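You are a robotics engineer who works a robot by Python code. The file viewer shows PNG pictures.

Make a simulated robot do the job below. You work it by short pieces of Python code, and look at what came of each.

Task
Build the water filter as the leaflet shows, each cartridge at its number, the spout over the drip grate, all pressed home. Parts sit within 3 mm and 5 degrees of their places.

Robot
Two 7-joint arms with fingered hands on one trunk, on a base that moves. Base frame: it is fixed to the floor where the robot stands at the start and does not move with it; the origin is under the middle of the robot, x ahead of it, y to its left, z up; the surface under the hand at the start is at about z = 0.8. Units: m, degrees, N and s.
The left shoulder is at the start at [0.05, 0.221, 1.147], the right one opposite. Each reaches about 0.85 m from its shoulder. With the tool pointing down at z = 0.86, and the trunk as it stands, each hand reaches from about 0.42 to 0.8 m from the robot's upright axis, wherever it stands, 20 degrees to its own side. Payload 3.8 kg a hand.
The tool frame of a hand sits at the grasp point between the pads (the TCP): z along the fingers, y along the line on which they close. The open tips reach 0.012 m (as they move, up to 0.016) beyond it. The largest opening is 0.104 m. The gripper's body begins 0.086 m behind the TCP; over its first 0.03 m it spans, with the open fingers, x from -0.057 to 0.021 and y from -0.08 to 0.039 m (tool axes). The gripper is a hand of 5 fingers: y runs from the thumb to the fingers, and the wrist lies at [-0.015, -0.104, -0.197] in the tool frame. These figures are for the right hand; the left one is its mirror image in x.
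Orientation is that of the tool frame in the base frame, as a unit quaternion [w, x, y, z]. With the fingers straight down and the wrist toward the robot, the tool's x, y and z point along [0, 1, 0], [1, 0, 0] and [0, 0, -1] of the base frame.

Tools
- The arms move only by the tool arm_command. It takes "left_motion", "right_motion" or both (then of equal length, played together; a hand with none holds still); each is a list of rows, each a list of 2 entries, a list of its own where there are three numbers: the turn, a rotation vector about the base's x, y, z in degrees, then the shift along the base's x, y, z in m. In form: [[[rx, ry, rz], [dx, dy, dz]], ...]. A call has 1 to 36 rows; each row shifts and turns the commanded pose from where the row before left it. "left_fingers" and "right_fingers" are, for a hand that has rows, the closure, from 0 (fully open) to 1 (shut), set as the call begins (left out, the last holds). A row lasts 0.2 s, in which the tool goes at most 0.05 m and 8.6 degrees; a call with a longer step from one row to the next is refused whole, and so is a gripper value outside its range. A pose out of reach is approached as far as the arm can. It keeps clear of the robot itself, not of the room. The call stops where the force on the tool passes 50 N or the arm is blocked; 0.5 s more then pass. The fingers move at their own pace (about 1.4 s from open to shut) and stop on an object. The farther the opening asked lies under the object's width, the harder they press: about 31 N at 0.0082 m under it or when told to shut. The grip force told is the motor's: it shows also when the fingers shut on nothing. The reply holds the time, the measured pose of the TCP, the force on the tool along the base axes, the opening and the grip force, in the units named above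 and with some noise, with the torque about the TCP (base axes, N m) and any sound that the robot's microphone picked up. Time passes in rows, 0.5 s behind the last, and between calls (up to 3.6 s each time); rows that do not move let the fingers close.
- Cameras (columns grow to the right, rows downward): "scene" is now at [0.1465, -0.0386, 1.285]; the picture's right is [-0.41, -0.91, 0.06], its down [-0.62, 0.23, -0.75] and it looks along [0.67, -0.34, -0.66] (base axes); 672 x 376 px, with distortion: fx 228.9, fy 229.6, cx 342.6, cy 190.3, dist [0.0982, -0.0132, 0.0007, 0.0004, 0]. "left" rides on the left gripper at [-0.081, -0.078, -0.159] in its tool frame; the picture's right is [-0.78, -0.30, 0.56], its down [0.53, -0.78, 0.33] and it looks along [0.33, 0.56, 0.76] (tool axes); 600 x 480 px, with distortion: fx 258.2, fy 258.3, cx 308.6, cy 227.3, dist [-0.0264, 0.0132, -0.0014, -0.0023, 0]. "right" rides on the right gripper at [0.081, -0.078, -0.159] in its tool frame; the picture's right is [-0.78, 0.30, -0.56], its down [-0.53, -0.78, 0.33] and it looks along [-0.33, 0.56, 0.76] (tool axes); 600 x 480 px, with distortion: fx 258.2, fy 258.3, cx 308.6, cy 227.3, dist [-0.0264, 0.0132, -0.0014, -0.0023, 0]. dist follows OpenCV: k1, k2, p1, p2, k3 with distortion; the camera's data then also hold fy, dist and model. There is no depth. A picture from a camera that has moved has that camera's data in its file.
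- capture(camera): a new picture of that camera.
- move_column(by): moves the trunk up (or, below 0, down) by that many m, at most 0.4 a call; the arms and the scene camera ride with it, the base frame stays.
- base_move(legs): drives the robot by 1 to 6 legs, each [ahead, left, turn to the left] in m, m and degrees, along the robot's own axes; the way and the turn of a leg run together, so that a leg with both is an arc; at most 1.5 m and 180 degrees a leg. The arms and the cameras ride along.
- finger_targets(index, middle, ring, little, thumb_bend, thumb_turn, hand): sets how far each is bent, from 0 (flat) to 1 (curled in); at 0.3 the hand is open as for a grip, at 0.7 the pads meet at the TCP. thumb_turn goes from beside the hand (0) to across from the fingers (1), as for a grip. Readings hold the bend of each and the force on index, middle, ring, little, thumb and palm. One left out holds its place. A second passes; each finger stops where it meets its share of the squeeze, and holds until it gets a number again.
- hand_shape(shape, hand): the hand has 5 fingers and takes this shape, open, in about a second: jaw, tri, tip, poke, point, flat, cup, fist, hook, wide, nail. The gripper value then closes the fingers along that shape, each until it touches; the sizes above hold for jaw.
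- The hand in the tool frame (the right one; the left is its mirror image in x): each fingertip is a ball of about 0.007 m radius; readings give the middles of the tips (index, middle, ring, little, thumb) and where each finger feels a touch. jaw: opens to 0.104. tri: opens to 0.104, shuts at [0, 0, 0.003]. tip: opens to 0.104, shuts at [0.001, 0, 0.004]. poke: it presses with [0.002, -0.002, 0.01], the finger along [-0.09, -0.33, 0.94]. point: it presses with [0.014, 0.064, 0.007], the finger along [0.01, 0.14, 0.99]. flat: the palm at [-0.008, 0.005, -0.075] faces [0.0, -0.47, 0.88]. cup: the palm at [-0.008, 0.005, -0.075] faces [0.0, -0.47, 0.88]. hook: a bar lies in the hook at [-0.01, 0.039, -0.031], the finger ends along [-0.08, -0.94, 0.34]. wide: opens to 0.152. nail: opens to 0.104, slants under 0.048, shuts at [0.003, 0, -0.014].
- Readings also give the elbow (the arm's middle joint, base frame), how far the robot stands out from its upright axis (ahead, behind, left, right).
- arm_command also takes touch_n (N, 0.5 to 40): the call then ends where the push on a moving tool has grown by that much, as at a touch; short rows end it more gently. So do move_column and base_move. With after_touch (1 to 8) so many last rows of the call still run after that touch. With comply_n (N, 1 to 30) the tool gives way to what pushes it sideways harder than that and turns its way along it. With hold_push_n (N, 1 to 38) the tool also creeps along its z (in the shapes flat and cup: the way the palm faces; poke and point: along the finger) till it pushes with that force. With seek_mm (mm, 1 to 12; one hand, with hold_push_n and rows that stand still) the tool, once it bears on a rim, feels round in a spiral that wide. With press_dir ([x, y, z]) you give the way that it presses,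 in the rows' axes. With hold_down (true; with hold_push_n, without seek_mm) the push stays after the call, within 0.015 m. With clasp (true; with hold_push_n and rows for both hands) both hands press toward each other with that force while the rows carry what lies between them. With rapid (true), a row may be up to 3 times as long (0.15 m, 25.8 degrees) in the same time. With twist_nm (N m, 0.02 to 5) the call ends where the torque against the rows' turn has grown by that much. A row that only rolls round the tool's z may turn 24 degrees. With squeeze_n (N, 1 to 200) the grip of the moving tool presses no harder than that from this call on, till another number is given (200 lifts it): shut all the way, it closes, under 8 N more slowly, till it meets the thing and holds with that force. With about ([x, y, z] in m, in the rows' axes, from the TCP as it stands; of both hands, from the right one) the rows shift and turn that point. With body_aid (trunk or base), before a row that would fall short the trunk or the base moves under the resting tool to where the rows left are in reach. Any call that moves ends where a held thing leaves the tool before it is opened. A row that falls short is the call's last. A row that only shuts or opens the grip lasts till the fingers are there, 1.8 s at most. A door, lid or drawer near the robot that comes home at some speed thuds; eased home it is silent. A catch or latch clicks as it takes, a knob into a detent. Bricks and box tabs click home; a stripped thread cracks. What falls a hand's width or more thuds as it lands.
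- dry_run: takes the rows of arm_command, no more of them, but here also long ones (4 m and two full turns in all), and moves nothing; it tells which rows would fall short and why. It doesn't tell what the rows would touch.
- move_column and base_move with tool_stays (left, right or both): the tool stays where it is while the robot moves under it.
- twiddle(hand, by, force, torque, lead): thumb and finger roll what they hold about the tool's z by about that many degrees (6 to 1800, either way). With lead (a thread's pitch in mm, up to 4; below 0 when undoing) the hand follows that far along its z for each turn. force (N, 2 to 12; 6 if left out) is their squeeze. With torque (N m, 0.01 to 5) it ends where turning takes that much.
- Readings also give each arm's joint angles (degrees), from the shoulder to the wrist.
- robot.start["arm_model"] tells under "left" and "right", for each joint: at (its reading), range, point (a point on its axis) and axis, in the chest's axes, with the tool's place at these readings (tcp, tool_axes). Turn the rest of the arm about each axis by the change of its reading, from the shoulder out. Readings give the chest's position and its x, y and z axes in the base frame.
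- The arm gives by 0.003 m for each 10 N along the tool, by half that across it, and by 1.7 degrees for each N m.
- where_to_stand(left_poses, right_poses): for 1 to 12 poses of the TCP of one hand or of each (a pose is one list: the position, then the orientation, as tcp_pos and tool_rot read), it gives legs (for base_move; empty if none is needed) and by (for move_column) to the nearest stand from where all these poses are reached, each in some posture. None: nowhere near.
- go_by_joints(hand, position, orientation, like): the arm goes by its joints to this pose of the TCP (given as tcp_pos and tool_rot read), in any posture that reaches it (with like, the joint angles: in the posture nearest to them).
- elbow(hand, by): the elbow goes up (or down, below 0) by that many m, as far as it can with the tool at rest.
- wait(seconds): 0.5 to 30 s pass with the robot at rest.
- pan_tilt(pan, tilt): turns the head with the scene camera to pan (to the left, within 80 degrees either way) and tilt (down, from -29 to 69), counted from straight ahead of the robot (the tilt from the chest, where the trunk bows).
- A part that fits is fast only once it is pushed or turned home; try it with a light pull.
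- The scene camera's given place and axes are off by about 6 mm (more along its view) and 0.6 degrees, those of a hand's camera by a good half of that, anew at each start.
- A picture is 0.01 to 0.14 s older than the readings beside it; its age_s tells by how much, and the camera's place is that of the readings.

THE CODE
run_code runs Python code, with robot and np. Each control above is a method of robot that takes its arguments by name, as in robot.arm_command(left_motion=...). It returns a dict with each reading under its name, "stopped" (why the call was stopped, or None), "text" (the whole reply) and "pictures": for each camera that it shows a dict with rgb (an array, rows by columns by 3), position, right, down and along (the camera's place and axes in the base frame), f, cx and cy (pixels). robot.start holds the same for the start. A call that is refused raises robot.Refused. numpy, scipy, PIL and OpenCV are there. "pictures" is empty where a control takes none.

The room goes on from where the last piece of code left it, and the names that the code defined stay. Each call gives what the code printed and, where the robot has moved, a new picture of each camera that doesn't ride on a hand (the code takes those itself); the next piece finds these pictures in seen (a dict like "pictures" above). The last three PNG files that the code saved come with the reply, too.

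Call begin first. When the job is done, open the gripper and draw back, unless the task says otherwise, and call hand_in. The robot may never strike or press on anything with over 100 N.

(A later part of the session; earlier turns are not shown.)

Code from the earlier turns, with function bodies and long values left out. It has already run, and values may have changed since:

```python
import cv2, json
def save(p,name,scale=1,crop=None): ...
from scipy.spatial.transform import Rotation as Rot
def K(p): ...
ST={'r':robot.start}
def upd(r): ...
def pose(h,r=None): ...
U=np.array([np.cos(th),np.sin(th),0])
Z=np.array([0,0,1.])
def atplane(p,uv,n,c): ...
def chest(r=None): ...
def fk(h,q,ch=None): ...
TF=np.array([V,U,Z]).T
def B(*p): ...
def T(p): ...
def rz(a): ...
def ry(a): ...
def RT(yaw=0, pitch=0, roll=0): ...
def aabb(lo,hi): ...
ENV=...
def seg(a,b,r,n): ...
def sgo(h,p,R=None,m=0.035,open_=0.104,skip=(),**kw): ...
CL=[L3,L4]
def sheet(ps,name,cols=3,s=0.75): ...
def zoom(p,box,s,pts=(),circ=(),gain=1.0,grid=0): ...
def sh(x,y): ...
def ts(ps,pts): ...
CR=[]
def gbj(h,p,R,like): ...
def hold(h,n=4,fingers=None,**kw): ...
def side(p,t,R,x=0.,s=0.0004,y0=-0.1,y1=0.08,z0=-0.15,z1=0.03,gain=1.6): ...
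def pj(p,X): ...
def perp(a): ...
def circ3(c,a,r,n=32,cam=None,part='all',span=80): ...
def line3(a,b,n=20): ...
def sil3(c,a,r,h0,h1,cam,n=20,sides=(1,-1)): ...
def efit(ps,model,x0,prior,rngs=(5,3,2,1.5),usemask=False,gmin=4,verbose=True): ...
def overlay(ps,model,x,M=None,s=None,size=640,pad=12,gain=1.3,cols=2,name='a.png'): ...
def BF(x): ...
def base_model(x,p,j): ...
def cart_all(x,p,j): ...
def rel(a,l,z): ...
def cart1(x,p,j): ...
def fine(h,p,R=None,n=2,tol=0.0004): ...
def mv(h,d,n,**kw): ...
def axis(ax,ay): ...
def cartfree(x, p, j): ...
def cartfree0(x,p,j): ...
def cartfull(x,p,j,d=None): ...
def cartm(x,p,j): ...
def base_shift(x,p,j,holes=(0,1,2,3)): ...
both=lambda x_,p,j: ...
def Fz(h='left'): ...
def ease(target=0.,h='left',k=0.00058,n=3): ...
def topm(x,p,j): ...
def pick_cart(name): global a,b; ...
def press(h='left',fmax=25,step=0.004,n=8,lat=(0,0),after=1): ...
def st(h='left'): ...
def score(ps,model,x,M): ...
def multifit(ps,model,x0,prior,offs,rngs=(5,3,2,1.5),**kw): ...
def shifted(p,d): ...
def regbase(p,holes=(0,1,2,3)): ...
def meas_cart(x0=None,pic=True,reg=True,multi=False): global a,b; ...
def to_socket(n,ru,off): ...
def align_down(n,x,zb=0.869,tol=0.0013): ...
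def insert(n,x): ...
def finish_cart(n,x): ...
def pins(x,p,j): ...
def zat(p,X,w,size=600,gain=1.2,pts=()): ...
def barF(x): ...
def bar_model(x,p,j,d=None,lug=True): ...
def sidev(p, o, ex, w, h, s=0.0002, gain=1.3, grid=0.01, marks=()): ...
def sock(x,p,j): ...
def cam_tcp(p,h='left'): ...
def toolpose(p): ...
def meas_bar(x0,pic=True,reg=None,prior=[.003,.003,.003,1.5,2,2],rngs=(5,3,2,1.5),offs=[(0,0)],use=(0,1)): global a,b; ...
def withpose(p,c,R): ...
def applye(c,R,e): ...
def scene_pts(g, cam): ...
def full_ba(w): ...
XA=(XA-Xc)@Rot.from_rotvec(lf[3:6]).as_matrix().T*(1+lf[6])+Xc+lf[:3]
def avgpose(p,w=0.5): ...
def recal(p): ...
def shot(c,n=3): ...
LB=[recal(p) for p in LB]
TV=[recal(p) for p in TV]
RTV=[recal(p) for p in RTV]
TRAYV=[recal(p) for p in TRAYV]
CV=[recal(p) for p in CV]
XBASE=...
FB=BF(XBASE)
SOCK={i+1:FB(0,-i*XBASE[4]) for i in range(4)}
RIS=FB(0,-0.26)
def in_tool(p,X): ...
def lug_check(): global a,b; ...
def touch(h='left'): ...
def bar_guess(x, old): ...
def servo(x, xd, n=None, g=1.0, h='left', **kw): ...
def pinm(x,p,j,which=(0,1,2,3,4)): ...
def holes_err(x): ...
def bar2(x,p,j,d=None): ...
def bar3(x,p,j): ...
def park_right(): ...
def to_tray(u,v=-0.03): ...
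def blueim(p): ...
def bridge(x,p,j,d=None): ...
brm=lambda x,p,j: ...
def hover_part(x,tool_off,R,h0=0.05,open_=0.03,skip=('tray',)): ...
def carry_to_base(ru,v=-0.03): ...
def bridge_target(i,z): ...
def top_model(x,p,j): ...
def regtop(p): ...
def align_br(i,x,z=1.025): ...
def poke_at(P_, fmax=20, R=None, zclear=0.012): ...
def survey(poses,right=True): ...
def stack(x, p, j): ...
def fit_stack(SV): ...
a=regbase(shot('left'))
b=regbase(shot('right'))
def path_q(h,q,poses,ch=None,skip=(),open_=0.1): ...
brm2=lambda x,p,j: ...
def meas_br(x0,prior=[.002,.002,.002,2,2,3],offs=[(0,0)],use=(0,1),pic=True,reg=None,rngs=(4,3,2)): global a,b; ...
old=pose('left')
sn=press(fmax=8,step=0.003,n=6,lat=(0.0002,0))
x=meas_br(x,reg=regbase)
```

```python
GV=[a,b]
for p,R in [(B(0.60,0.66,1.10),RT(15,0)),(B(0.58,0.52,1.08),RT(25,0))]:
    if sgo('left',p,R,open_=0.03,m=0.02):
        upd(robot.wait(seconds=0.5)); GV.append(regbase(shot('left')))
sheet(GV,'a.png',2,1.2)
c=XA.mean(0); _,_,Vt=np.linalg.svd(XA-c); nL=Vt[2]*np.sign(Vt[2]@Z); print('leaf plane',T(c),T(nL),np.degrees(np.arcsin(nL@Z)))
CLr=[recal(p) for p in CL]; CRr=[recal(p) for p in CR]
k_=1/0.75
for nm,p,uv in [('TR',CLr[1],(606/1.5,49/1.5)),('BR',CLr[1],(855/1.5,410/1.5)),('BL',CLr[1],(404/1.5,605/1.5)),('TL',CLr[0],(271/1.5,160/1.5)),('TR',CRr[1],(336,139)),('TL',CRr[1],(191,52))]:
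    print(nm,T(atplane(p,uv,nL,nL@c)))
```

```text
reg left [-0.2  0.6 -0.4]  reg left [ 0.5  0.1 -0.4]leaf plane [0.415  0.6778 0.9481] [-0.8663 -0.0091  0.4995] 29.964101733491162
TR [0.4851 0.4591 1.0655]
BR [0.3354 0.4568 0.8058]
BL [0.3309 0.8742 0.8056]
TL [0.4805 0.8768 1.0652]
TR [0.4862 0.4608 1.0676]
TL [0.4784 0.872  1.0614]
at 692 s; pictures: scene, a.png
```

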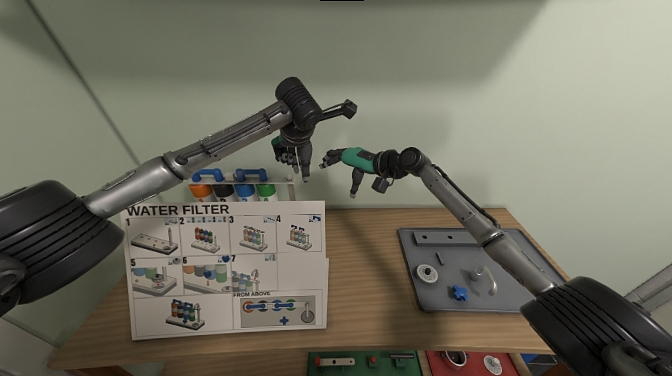

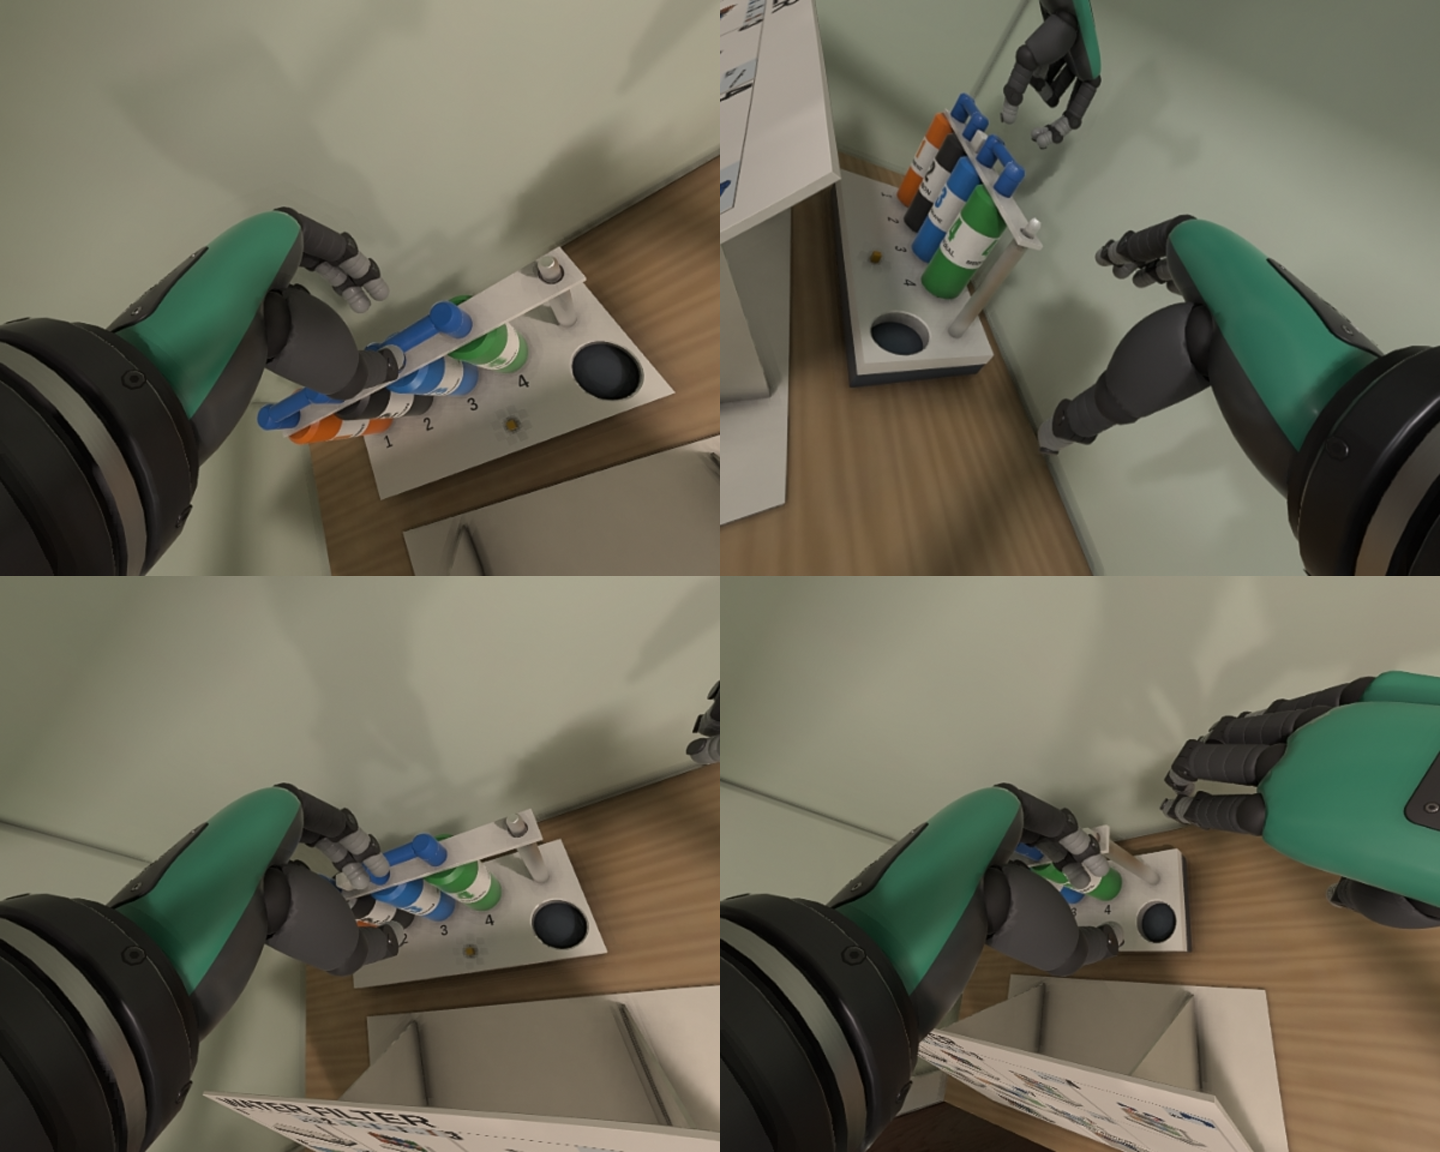

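```python
g1=ts(GV,[(770,395),(623,1005),(1192,993)]); print('gusset foot',g1)
print('gusset edge',T(atplane(GV[1],sh(724,250),U,g1[0][1])),T(atplane(CRr[0],(250,213),U,g1[0][1])),T(atplane(CRr[1],(243,234),U,g1[0][1])))
print('gusset2',ts(GV,[(465,524),(414,1021),(1041,983)]),'foot corner',ts(GV,[(785,504),(1267,991)]))
def stem(x,p,j):
    Rb=TF@rz(x[3]); o=B(x[:3]); s=x[4]; F=lambda a_,b_,c_=0:o+Rb@np.array([a_,b_,c_]); cl=Rb.T@(p['position']-o); L=[]
    for sg in (1,-1):
        zz=0.8446-x[2] if sg*cl[0]>s else 0; L.append(line3(F(sg*s,-s*.7,zz),F(sg*s,s*.7,zz),5))
        zz=0.8446-x[2] if sg*cl[1]>s else 0; L.append(line3(F(-s*.7,sg*s,zz),F(s*.7,sg*s,zz),5))
    return L
def yelim(p):
    f=p['rgb'].astype(float); m=(f[...,0]-f[...,2])/(f[...,2]+f[...,0]+10); q=dict(p); g=np.clip((m-0.12)/0.4,0,1)*150; q['rgb']=np.dstack([g,g,g]).astype(np.uint8); return q
SP=[GV[0],GV[1],GV[2]]+[regbase(p) for p in (LB[1],LB[3],TV[0],TV[3])]
XST,M=efit([yelim(p) for p in SP],stem,[0.59,0.679,0.855,0.69,0.004],[.002,.002,.002,.1,.001],rngs=(3,2,1.5),gmin=10)
print('stem in base frame',(TF@rz(XBASE[3])).T@(B(XST[:3])-FB(0,0)))
o=overlay(SP[:6],stem,XST,None,size=330,pad=10,name=None)
def well(x,p,j):
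    c=FB(XBASE[7],XBASE[6]); return [circ3(c-Z*x[0],Z,x[1],20,p,'far',50)]
xw,M=efit([GV[1],SP[6]],well,[0.016,0.0277],[.005,.0005],rngs=(5,3,2)); o+=overlay([GV[1],SP[6]],well,xw,None,size=330,pad=15,name=None)
sheet(o,'a.png',4,1)
```

```text
gusset foot (array([0.5175, 0.5418, 0.8042]), [[0.1, -0.2], [-0.5, -1.1], [0.2, 0.9]])
gusset edge [0.4736 0.5418 0.9541] [0.5251 0.5418 0.8119] [0.4986 0.5418 0.8642]
gusset2 (array([0.515 , 0.7851, 0.8201]), [[-0.4, 1.5], [0.5, -0.5], [0.2, -0.3]]) foot corner (array([0.5276, 0.4549, 0.8099]), [[-0.1, -0.1], [0.1, -0.1]])
  reg left [0.2 0.1 0.1]  reg left [-0.9 -0.2 -0.5]  reg left [ 1.  -1.1  0. ]  reg right [ 1.2  1.3 -0.3]n 140 med px 0.3 x [0.5903 0.68   0.8566 0.6926 0.0034] sd [0.0001 0.0001 0.0003 0.0999 0.0001]
stem in base frame [-0.0717 -0.1543  0.012 ]
n 40 med px 0.34 x [0.018  0.0285] sd [0.0005 0.0004]
at 692 s; pictures: a.png
```

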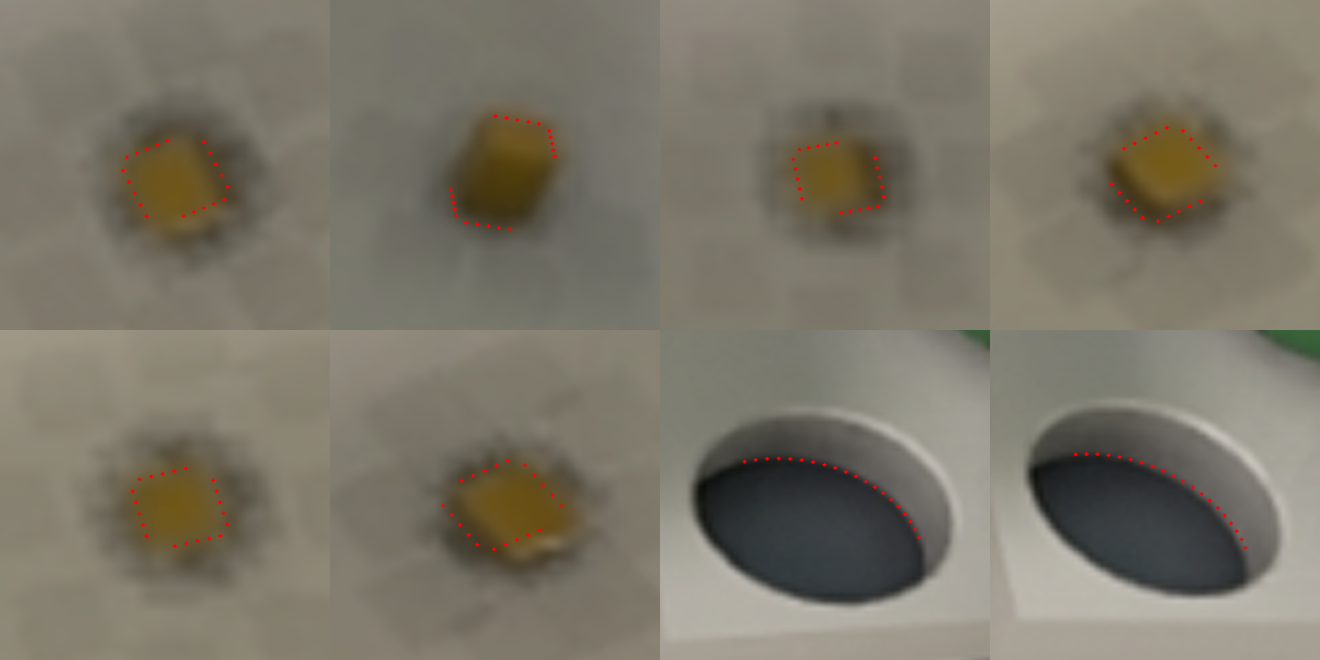

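```python
sgo('left',B(0.58,0.62,1.13),RT(0),open_=0.03,m=0.02)
to_tray(0.0,-0.10)
ENV['leaf']=(np.array([0.4105,0.667,0.934]),np.array([0.004,0.21,0.152]),ry(30))
KV=[]
upd(robot.hand_shape(shape='tip',hand='left')); hold('left',1,0.7)
for p,R in [(B(0.47,0.24,0.90),RT(0,0)),(B(0.44,0.22,0.87),RT(-30,25))]:
    if sgo('left',p,R,open_=0.03,m=0.015):
        upd(robot.wait(seconds=0.5)); KV.append(shot('left'))
sgo('left',B(0.47,0.28,0.98),RT(0,0),open_=0.03)
for p,R in [(B(0.50,-0.02,0.92),RT(65,20)),(B(0.50,-0.01,0.89),RT(45,45))]:
    if sgo('right',p,R,m=0.015):
        upd(robot.wait(seconds=0.5)); KV.append(shot('right'))
sheet(KV,'a.png',2,1.2)
```

```text
goto err [ 0.0021  0.0001 -0.0024] 0.4
base at [-0.0047 -0.096   0.    ] -48.4
NOT SAFE (0.006, 'tray', 'hand32', np.float64(1.0)) every row is in reach
goto err [-0.0026  0.0017 -0.0006] 0.4
NOT SAFE (-0.009, 'tray', 'hand32', np.float64(1.0)) every row is in reach
at 709 s; pictures: scene, a.png
```

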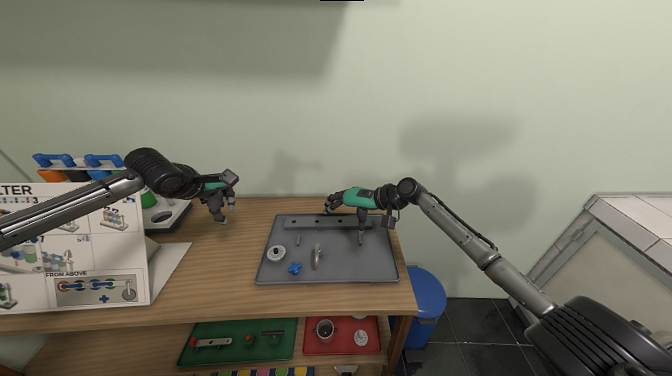

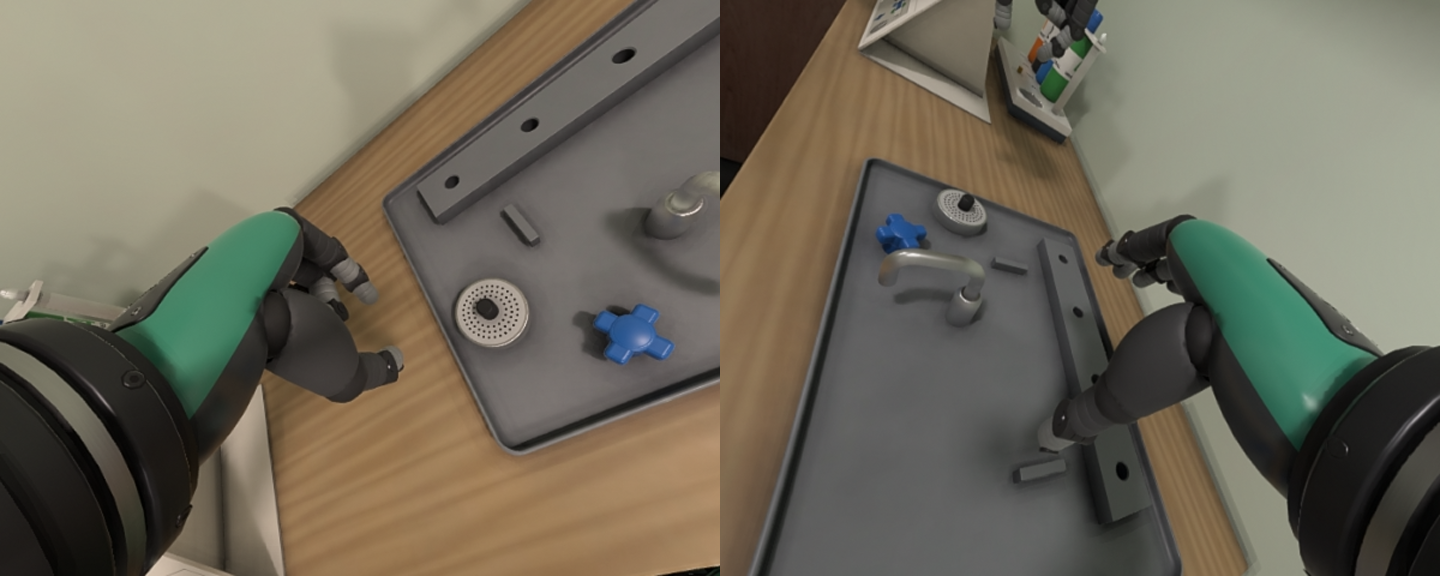

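```python
ENV['tray']=aabb([0.38,-0.16,0.8],[0.63,0.22,0.812]); ENV['knob']=aabb([0.39,0.095,0.8],[0.44,0.145,0.835]); ENV['grate']=aabb([0.44,0.155,0.8],[0.495,0.21,0.84])
sgo('right',B(0.45,-0.06,0.94),RT(45,30))
if sgo('right',B(0.42,-0.03,0.885),RT(30,58),m=0.015):
    upd(robot.wait(seconds=0.5)); KV.append(shot('right'))
KN=B(0.4143,0.119,0.82); GR=B(0.466,0.182,0.82)
ps=KV+[CV[6]]
sheet([zat(p,KN,int(258*0.035/np.linalg.norm(p['position']-KN)*1.3),350,1.4) for p in ps]+[zat(p,GR,int(258*0.035/np.linalg.norm(p['position']-GR)*1.3),350,1.4) for p in ps],'a.png',len(ps),1)
save(KV[-1],'b.png',1.5)
```

```text
goto err [-0.0018 -0.0003 -0.004 ] 0.3
NOT SAFE (0.011, 'tray', 'hand32', np.float64(1.0)) every row is in reach
at 710 s; pictures: scene, a.png, b.png
```

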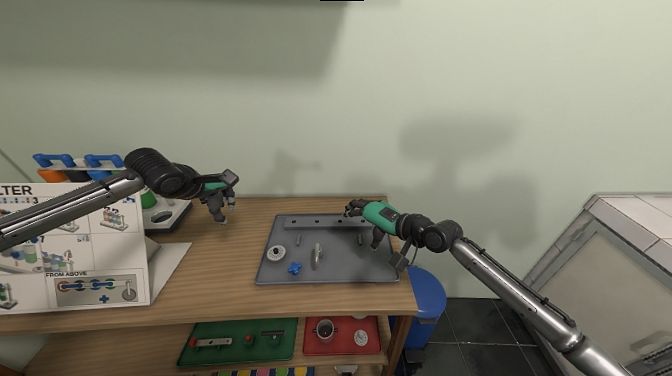

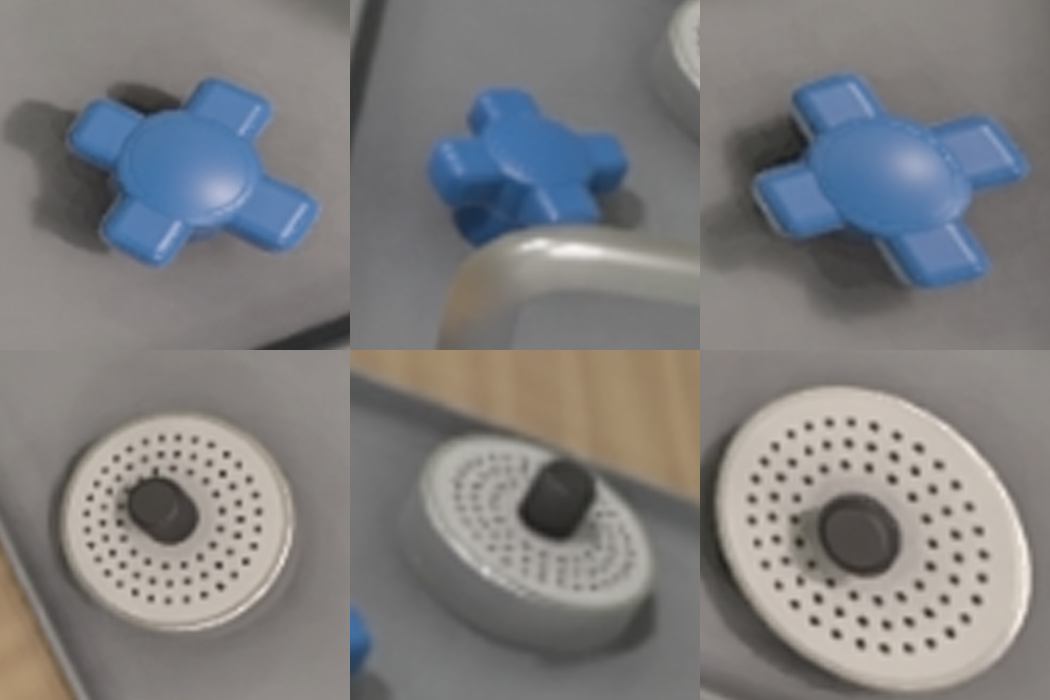

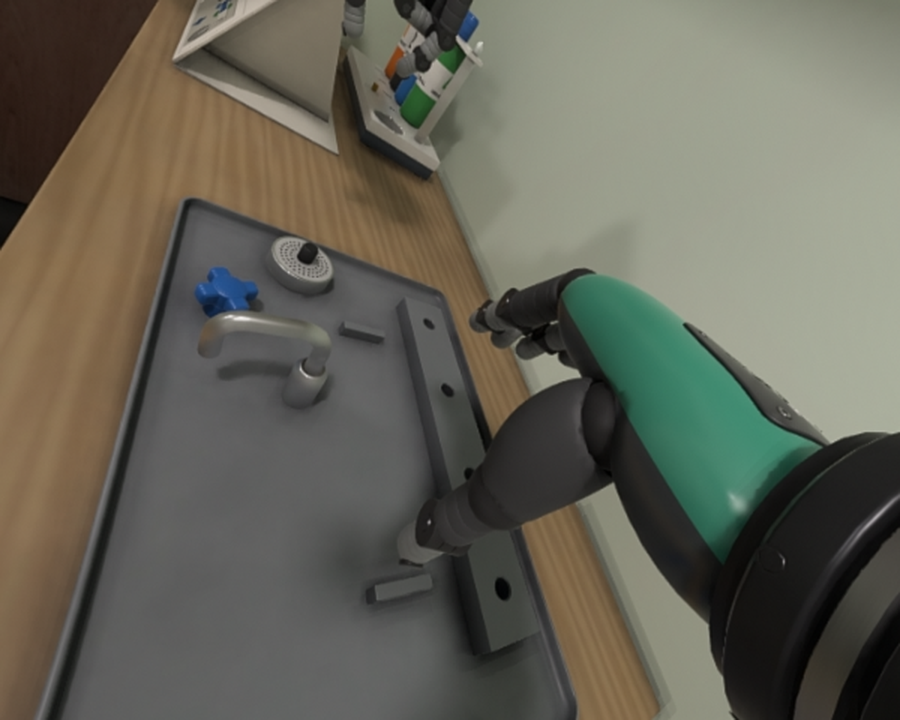

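```python
if sgo('right',B(0.42,-0.03,0.895),RT(30,58),m=0.015):
    upd(robot.wait(seconds=0.5)); KV.append(shot('right'))
def grate(x,p,j,d=None):
    d=x[6:] if d is None else d  # r, h, knob r, knob top ; origin bottom centre
    F,Rb=barF(np.r_[x[:3],0,x[4],x[5]]); n=Rb[:,2]; c=F(0,0)
    return [circ3(c+n*(d[1]-0.0005),n,d[0],24,p,'far',85),circ3(c,n,d[0],20,p,'near',70),circ3(c+n*(d[3]-0.0007),n,d[2],10,p,'far',85),circ3(c+n*d[1],n,d[2],8,p,'near',70)]+sil3(c,n,d[2],d[1]+0.003,d[3]-0.003,p,4)+sil3(c,n,d[0],0.002,d[1]-0.002,p,4)
gp=KV+[CV[6],CV[5],RTV[1],TRAYV[1]]
XG,M=multifit(gp,grate,[0.467,0.182,0.8043,0,0,0,0.026,0.016,0.006,0.031],[.002,.002,.0005,.01,.1,.1,.001,.003,.001,.003],[(0,0),(0.002,0),(0,0.002)],rngs=(4,3,2,1.5))
o=overlay(gp[:4],grate,XG,None,size=350,name=None)
def knob(x,p,j,d=None):
    d=x[6:] if d is None else d  # arm len, arm half w, arm top, arm bottom, hub r
    F,Rb=barF(x); n=Rb[:,2]; cl=Rb.T@(p['position']-F(0,0)); L=[]
    for k_ in range(4):
        e=np.array([np.cos(k_*np.pi/2),np.sin(k_*np.pi/2)]); f=np.array([-e[1],e[0]]); P2=lambda r,s,z:F(*(e*r+f*s),z)
        zz=d[3] if cl[:2]@e>d[0] else d[2]; L.append(line3(P2(d[0],-d[1]*.55,zz),P2(d[0],d[1]*.55,zz),4))
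        for s in (1,-1):
            zz=d[3] if s*(cl[:2]@f)>d[1] else d[2]; L.append(line3(P2(d[0]-0.007,s*d[1],zz),P2(d[0]-0.002,s*d[1],zz),4))
    return L+[circ3(F(0,0),n,d[4],10,p,'near',70)]+sil3(F(0,0),n,d[4],0.001,0.008,p,4)
kp=KV+[CV[6],CV[5],CV[0],CV[1],RTV[1]]
XK,M=multifit([blueim(p) for p in kp],knob,[0.4145,0.118,0.8043,-25,0,0,0.02,0.005,0.026,0.014,0.01],[.002,.002,.0005,5,.1,.1,.002,.001,.003,.003,.001],[(0,0,0,d) for d in (-8,0,8)],rngs=(5,4,3,2),gmin=15)
XK,M=efit(kp,knob,XK,[.002,.002,.0005,5,.1,.1,.002,.001,.003,.003,.001],rngs=(1.5,1.5),gmin=12)
o+=overlay(kp[:4],knob,XK,None,size=350,name=None); sheet(o,'a.png',4,1)
```

```text
score 269 of 546 x [ 0.4682  0.1828  0.8045 -0.     -0.0148 -0.0479  0.0263  0.0181  0.0066  0.0326]
score 98 of 528 x [  0.4144   0.1182   0.8045 -12.5859  -0.0362  -0.0253   0.0118   0.0024   0.0284   0.0085   0.0109]
n 193 med px 0.47 x [  0.4146   0.1184   0.8042 -12.2892  -0.0284  -0.0595   0.0107   0.0027   0.0279   0.0097   0.0105] sd [0.0001 0.0001 0.0002 0.6284 0.097  0.0956 0.0001 0.0001 0.0002 0.0002 0.0001]
at 712 s; pictures: scene, a.png
```

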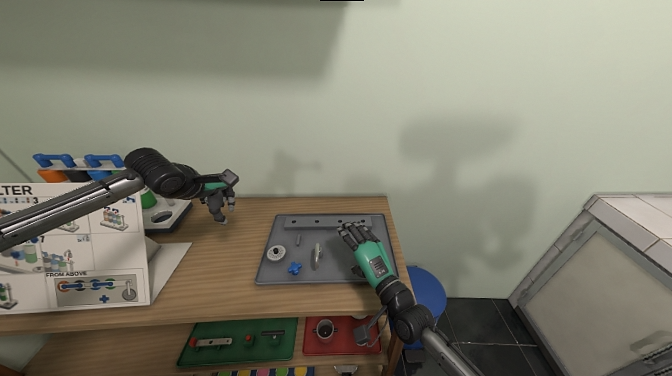

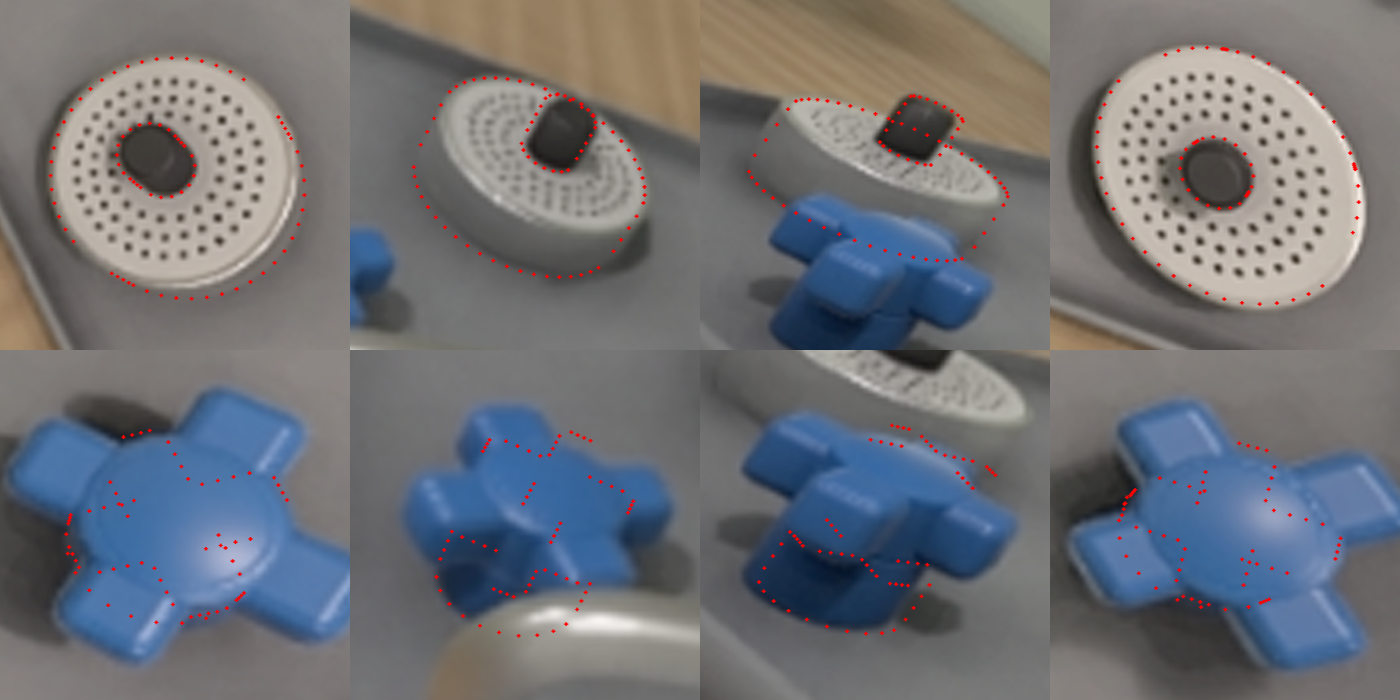

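```python
GD=XG[6:].copy()
XK,M=multifit([blueim(p) for p in kp],knob,[0.4145,0.118,0.8043,22,0,0,0.02,0.005,0.024,0.016,0.011],[.002,.002,.0005,5,.1,.1,.001,.001,.002,.002,.001],[(0,0,0,d) for d in (-8,0,8)],rngs=(4,3,2),gmin=15)
XK,M=efit(kp,knob,XK,[.002,.002,.0005,5,.1,.1,.002,.001,.003,.003,.001],rngs=(1.5,1.5),gmin=12)
KD=XK[6:].copy()
sheet(overlay(kp[:4],knob,XK,None,size=350,name=None),'a.png',4,1)
sgo('right',B(0.44,-0.08,0.96),RT(40,40))
sgo('left',B(0.44,0.25,0.96),RT(0,0),open_=0.03); hold('left',1,0.85)
HV=[]
sgo('right',B(0.50,0.0,1.12),RT(75,55)); upd(robot.wait(seconds=0.5))
for yw in (0,-60,50):
    sgo('left',B(0.44,0.25,0.96),RT(yw,0),open_=0.03,m=0.02); upd(robot.wait(seconds=0.5)); p=shot('right'); p['lt']=pose('left'); p['q']=ST['r']['left_joint angles']; p['ch']=chest(); HV.append(p)
sheet(HV,'b.png',3,0.9)
```

```text
score 215 of 528 x [ 0.4141  0.1185  0.8045 27.3978 -0.0397 -0.0578  0.0186  0.0058  0.024   0.0152  0.0111]
n 412 med px 0.42 x [ 0.4143  0.1187  0.8041 27.2414 -0.0308 -0.1009  0.0184  0.0056  0.0241  0.0151  0.0103] sd [0.     0.     0.0002 0.142  0.0945 0.0929 0.0001 0.     0.0002 0.0002 0.0001]
goto err [ 0.0022 -0.0008 -0.0025] 0.2
at 727 s; pictures: scene, a.png, b.png
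```

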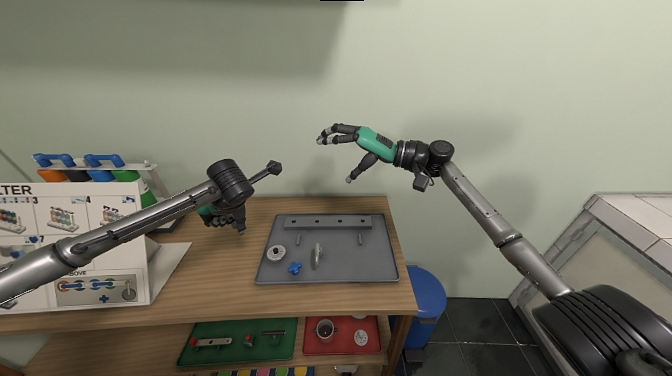

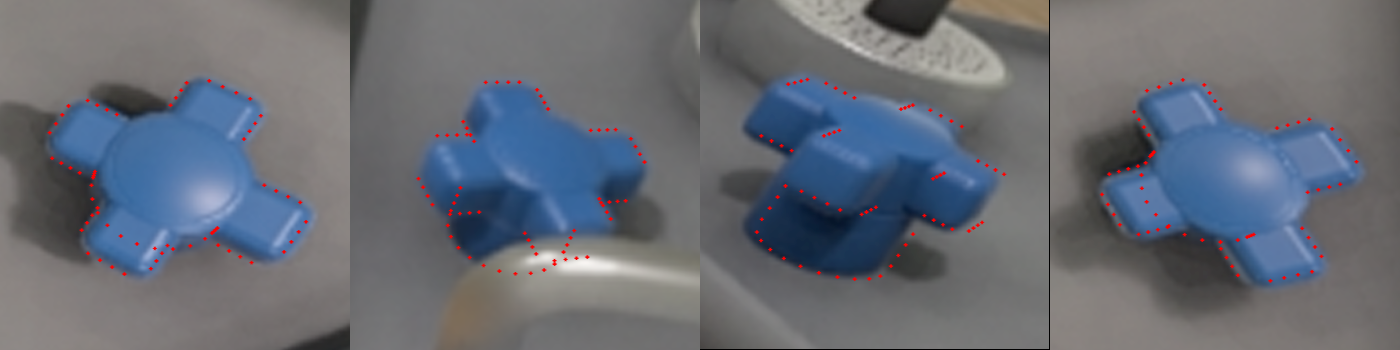

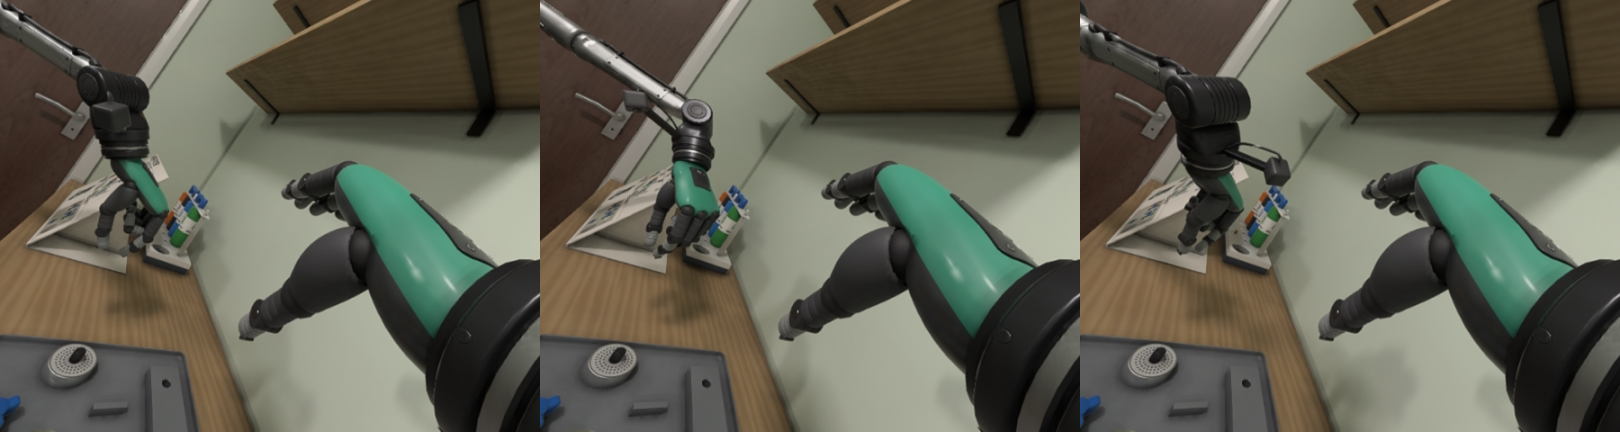

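```python
def hand2(h,w=0.012,shape='tip'):
    y=w/2+0.007; s=[]
    def finger(x):
        dip=(x,0.017+y*0.72,-0.007); pip=(x*1.1,0.027+y*0.55,-0.033); return seg((x,y,0.004),dip,0.008,3)+seg(dip,pip,0.0095,4)+seg(pip,(x*1.2,0.031,-0.079),0.011,5)
    def curled(x,dz): return seg((x,0.028,-0.082+dz),(x,0.024,-0.035+dz),0.011,5)+seg((x,0.024,-0.035+dz),(x,0.0,-0.036+dz),0.0095,3)+seg((x,0,-0.036+dz),(x,-0.008,-0.058+dz),0.008,3)
    if shape=='tip': s+=finger(0.002)+curled(-0.011,0)
    else: s+=finger(0.0087)+finger(-0.0087)
    s+=curled(-0.027,-0.003)+curled(-0.042,-0.012)
    ip=(0,-0.015-y*0.75,-0.012); mp=(0.002,-0.031-y*0.35,-0.05)
    s+=seg((0,-y,0.003),ip,0.009,3)+seg(ip,mp,0.0105,5)+seg((0.002,-0.033-y*0.15,-0.068),(0,-0.032,-0.088),0.018,3)
    for x in (0.008,-0.016,-0.042): s+=seg((x,0.022,-0.087),(x*0.75-0.004,-0.045,-0.118),0.015,7)
    ax=np.array([0,0.6,0.8]); w0=np.array([-0.015,-0.104,-0.197])
    s+=seg(w0+ax*0.035,w0+ax*0.075,0.037,4)
    s+=[(np.array([0.087,-0.086,-0.170]),0.025)]+seg((0.087,-0.086,-0.170),w0+ax*0.06,0.013,7)
    P=np.array([a_ for a_,_ in s],float); r=np.array([b_ for _,b_ in s])
    if h=='left': P[:,0]*=-1
    return P,r
def arm2(h,q,ch=None):
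    _,R,pts=fk(h,q,ch); fa=pts[5]-pts[4]; fa/=np.linalg.norm(fa); j7=R@np.array([0,0.6,0.8]); a6=np.cross(fa,j7)
    # true axis of joint 6
    q2=np.array(q,float); q2[5]+=1; a6=Rot.from_matrix(fk(h,q2,ch)[1]@R.T).as_rotvec(); a6/=np.linalg.norm(a6)
    s=seg(pts[5]-a6*0.024,pts[5]+a6*0.024,0.032,4)+seg(pts[5],pts[5]-fa*0.14,0.027,7)+seg(pts[5]-fa*0.14,pts[4],0.033,5)+[(pts[3],0.075)]+seg(pts[1],pts[3],0.05,5)
    return np.array([a_ for a_,_ in s]),np.array([b_ for _,b_ in s])
out=[]
for p in HV:
    t,R=p['lt']; P_,r_=hand2('left',0.014); P_=t+P_@R.T; A_,ra=arm2('left',p['q'],p['ch']); P_=np.vstack([P_,A_[:13]]); r_=np.r_[r_,ra[:13]]
    im=zoom(p,(20,40,260,310),2.5,gain=1.4); m=np.zeros(im.shape[:2],np.uint8)
    for X,r in zip(P_,r_):
        q=pj(p,X)[0]; d=X-p['position']; e1,e2=perp(d); tt_=np.linspace(0,6.283,20); C=pj(p,X+r*(np.cos(tt_)[:,None]*e1+np.sin(tt_)[:,None]*e2))
        cv2.fillPoly(m,[((C-[20,40])*2.5).astype(np.int32)],255)
    cs,_=cv2.findContours(m,cv2.RETR_LIST,cv2.CHAIN_APPROX_NONE); cv2.drawContours(im,cs,-1,(255,0,0),1); out.append(im)
sheet(out,'a.png',3,1)
```

```text
at 727 s; pictures: a.png
```

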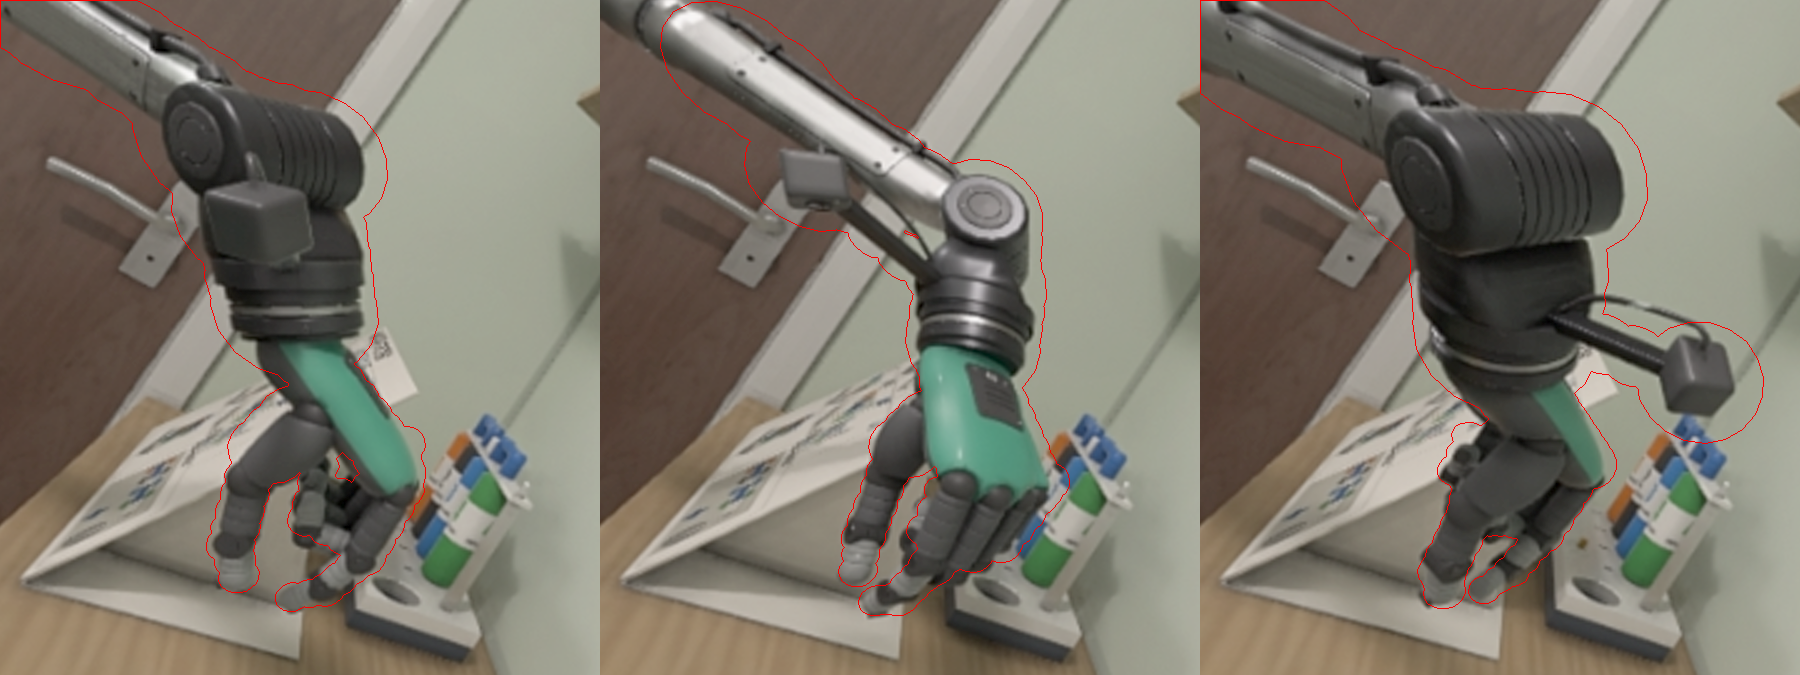

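```python
import time
def dbox(P,c,hs,A=np.eye(3)):
    q=np.abs((P-c)@A)-hs; return np.linalg.norm(np.maximum(q,0),axis=1)+np.minimum(q.max(1),0)
def dcyl(P,c,r,z0,z1):
    a=np.hypot(P[:,0]-c[0],P[:,1]-c[1])-r; b=np.abs(P[:,2]-(z0+z1)/2)-(z1-z0)/2
    return np.hypot(np.maximum(a,0),np.maximum(b,0))+np.minimum(np.maximum(a,b),0)
def dguss(P,u0):
    # triangle in v,z
    tri_=np.array([[0.335,0.80],[0.525,0.80],[0.458,1.015]]); d=[]; ins=np.ones(len(P),bool); Q=P[:,[0,2]]
    for i in range(3):
        a,b=tri_[i],tri_[(i+1)%3]; e=b-a; t=np.clip((Q-a)@e/(e@e),0,1); d.append(np.linalg.norm(Q-a-t[:,None]*e,axis=1)); ins&=(e[0]*(Q[:,1]-a[1])-e[1]*(Q[:,0]-a[0]))>0
    d=np.where(ins,0,np.min(d,0)); return np.hypot(d,np.maximum(np.abs(P[:,1]-u0)-0.006,0))
SO=[T(SOCK[i]) if np.abs(np.array(SOCK[i])[:2]-[0.66,0.7]).max()>0.2 else np.array(SOCK[i]) for i in (1,2,3,4)]; print(np.round(SO,4), T(RIS) if len(RIS)==3 else RIS)
XW=T(FB(-0.0581,-0.2596)); print('well',XW)
EXTRA={}
def envd(P,skip=()):
    D={}
    for k in ('table','wall','lwall','shelf','handle','leaf','base','br1','br2','brk1','brk2','rack','tray'): D[k]=dbox(P,*ENV[k])
    D['foot']=dbox(P,np.array([0.43,0.667,0.804]),np.array([0.1,0.21,0.005]))
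    D['g1']=dguss(P,0.542); D['g2']=dguss(P,0.79)
    for i,s in enumerate(SO): D['c%d'%(i+1)]=dcyl(P,s,0.0262,0.84,0.99)
    D['riser']=dcyl(P,(0.663,0.576),0.0095,0.84,1.02)
    D['bar']=dbox(P,np.array([0.661,0.706,0.995]),np.array([0.016,0.146,0.007]))
    for k,f in EXTRA.items(): D[k]=f(P)
    return {k:v for k,v in D.items() if k not in skip}
def hclr(h,p,R,w=0.012,shape='tip',skip=(),q=None,ch=None,H=None):
    P,r=H or hand2(h,w,shape); P=p+P@R.T
    if q is not None:
        P2,r2=arm2(h,q,ch); P=np.vstack([P,P2]); r=np.r_[r,r2]
    D=envd(P@TF,skip); o=sorted([((v-r).min(),k,int((v-r).argmin())) for k,v in D.items()]); return o
def show(o,n=3): return [(round(a*1e3),k,i) for a,k,i in o[:n]]
t0=time.time()
for h in ('left','right'):
    H=hand2(h,0.025,'tip'); res=[]
    for yaw in range(-130,131,10):
        for pit in (-20,-10,0,10,20):
            for rol in (-20,-10,0,10,20):
                R=RT(yaw,pit,rol); o=hclr(h,B(XW[0],XW[1],0.858),R,H=H,skip=('base','table'))
                res.append((o[0][0],yaw,pit,rol,show(o)))
    res.sort(key=lambda a:-a[0]); print(h,'grate')
    for r in res[:5]: print('  ',r[1:])
    for r in [r for r in res if r[2]==0 and r[3]==0][:8]: print('  flat',r[1:])
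print(time.time()-t0)
```

```text
[[0.6602 0.8351 0.8446]
 [0.6609 0.7732 0.8446]
 [0.6616 0.7112 0.8446]
 [0.6624 0.6493 0.8446]] [0.6633 0.5751 0.8446]
well [0.6052 0.5748 0.8446]
left grate
   (90, 20, -10, [(40, 'c4', 3), (41, 'riser', 45), (47, 'bar', 56)])
   (100, 0, -10, [(39, 'riser', 45), (40, 'c4', 7), (41, 'bar', 60)])
   (100, 10, -10, [(38, 'riser', 45), (42, 'c4', 3), (44, 'bar', 59)])
   (100, 20, -10, [(38, 'riser', 45), (41, 'wall', 81), (44, 'c4', 3)])
   (100, 0, -20, [(37, 'g1', 72), (39, 'riser', 45), (40, 'leaf', 77)])
  flat (90, 0, 0, [(27, 'riser', 57), (28, 'bar', 60), (29, 'c4', 7)])
  flat (100, 0, 0, [(25, 'bar', 60), (26, 'wall', 81), (27, 'riser', 58)])
  flat (80, 0, 0, [(24, 'c4', 7), (25, 'riser', 57), (31, 'bar', 59)])
  flat (70, 0, 0, [(21, 'c4', 7), (21, 'riser', 56), (32, 'bar', 58)])
  flat (60, 0, 0, [(18, 'riser', 56), (19, 'c4', 7), (32, 'bar', 57)])
  flat (110, 0, 0, [(16, 'wall', 81), (20, 'bar', 61), (26, 'riser', 59)])
  flat (50, 0, 0, [(14, 'riser', 56), (19, 'c4', 7), (25, 'leaf', 77)])
  flat (40, 0, 0, [(12, 'riser', 56), (18, 'leaf', 77), (21, 'c4', 7)])
right grate
   (-130, -20, 20, [(25, 'riser', 81), (26, 'g1', 34), (33, 'c4', 48)])
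   (120, -10, -20, [(22, 'bar', 76), (23, 'leaf', 81), (25, 'c4', 38)])
   (-110, -20, 20, [(21, 'g1', 70), (23, 'leaf', 77), (28, 'riser', 81)])
   (-120, -20, 20, [(19, 'g1', 34), (26, 'riser', 81), (30, 'leaf', 77)])
   (130, -20, -20, [(19, 'leaf', 81), (27, 'bar', 80), (30, 'c4', 38)])
  flat (-40, 0, 0, [(12, 'riser', 56), (18, 'leaf', 77), (30, 'br2', 81)])
  flat (-30, 0, 0, [(10, 'riser', 7), (12, 'leaf', 77), (31, 'bar', 56)])
  flat (-50, 0, 0, [(8, 'br2', 81), (14, 'bar', 81), (15, 'riser', 56)])
  flat (-20, 0, 0, [(4, 'riser', 7), (9, 'leaf', 77), (31, 'bar', 56)])
  flat (10, 0, 0, [(2, 'riser', 7), (6, 'leaf', 81), (31, 'bar', 63)])
  flat (-10, 0, 0, [(1, 'riser', 7), (8, 'leaf', 77), (31, 'bar', 56)])
  flat (0, 0, 0, [(0, 'riser', 7), (9, 'leaf', 77), (29, 'g1', 77)])
  flat (20, 0, 0, [(-3, 'leaf', 81), (6, 'riser', 7), (26, 'c4', 7)])
0.9393105506896973
at 727 s; pictures: none, as the robot has not moved
```

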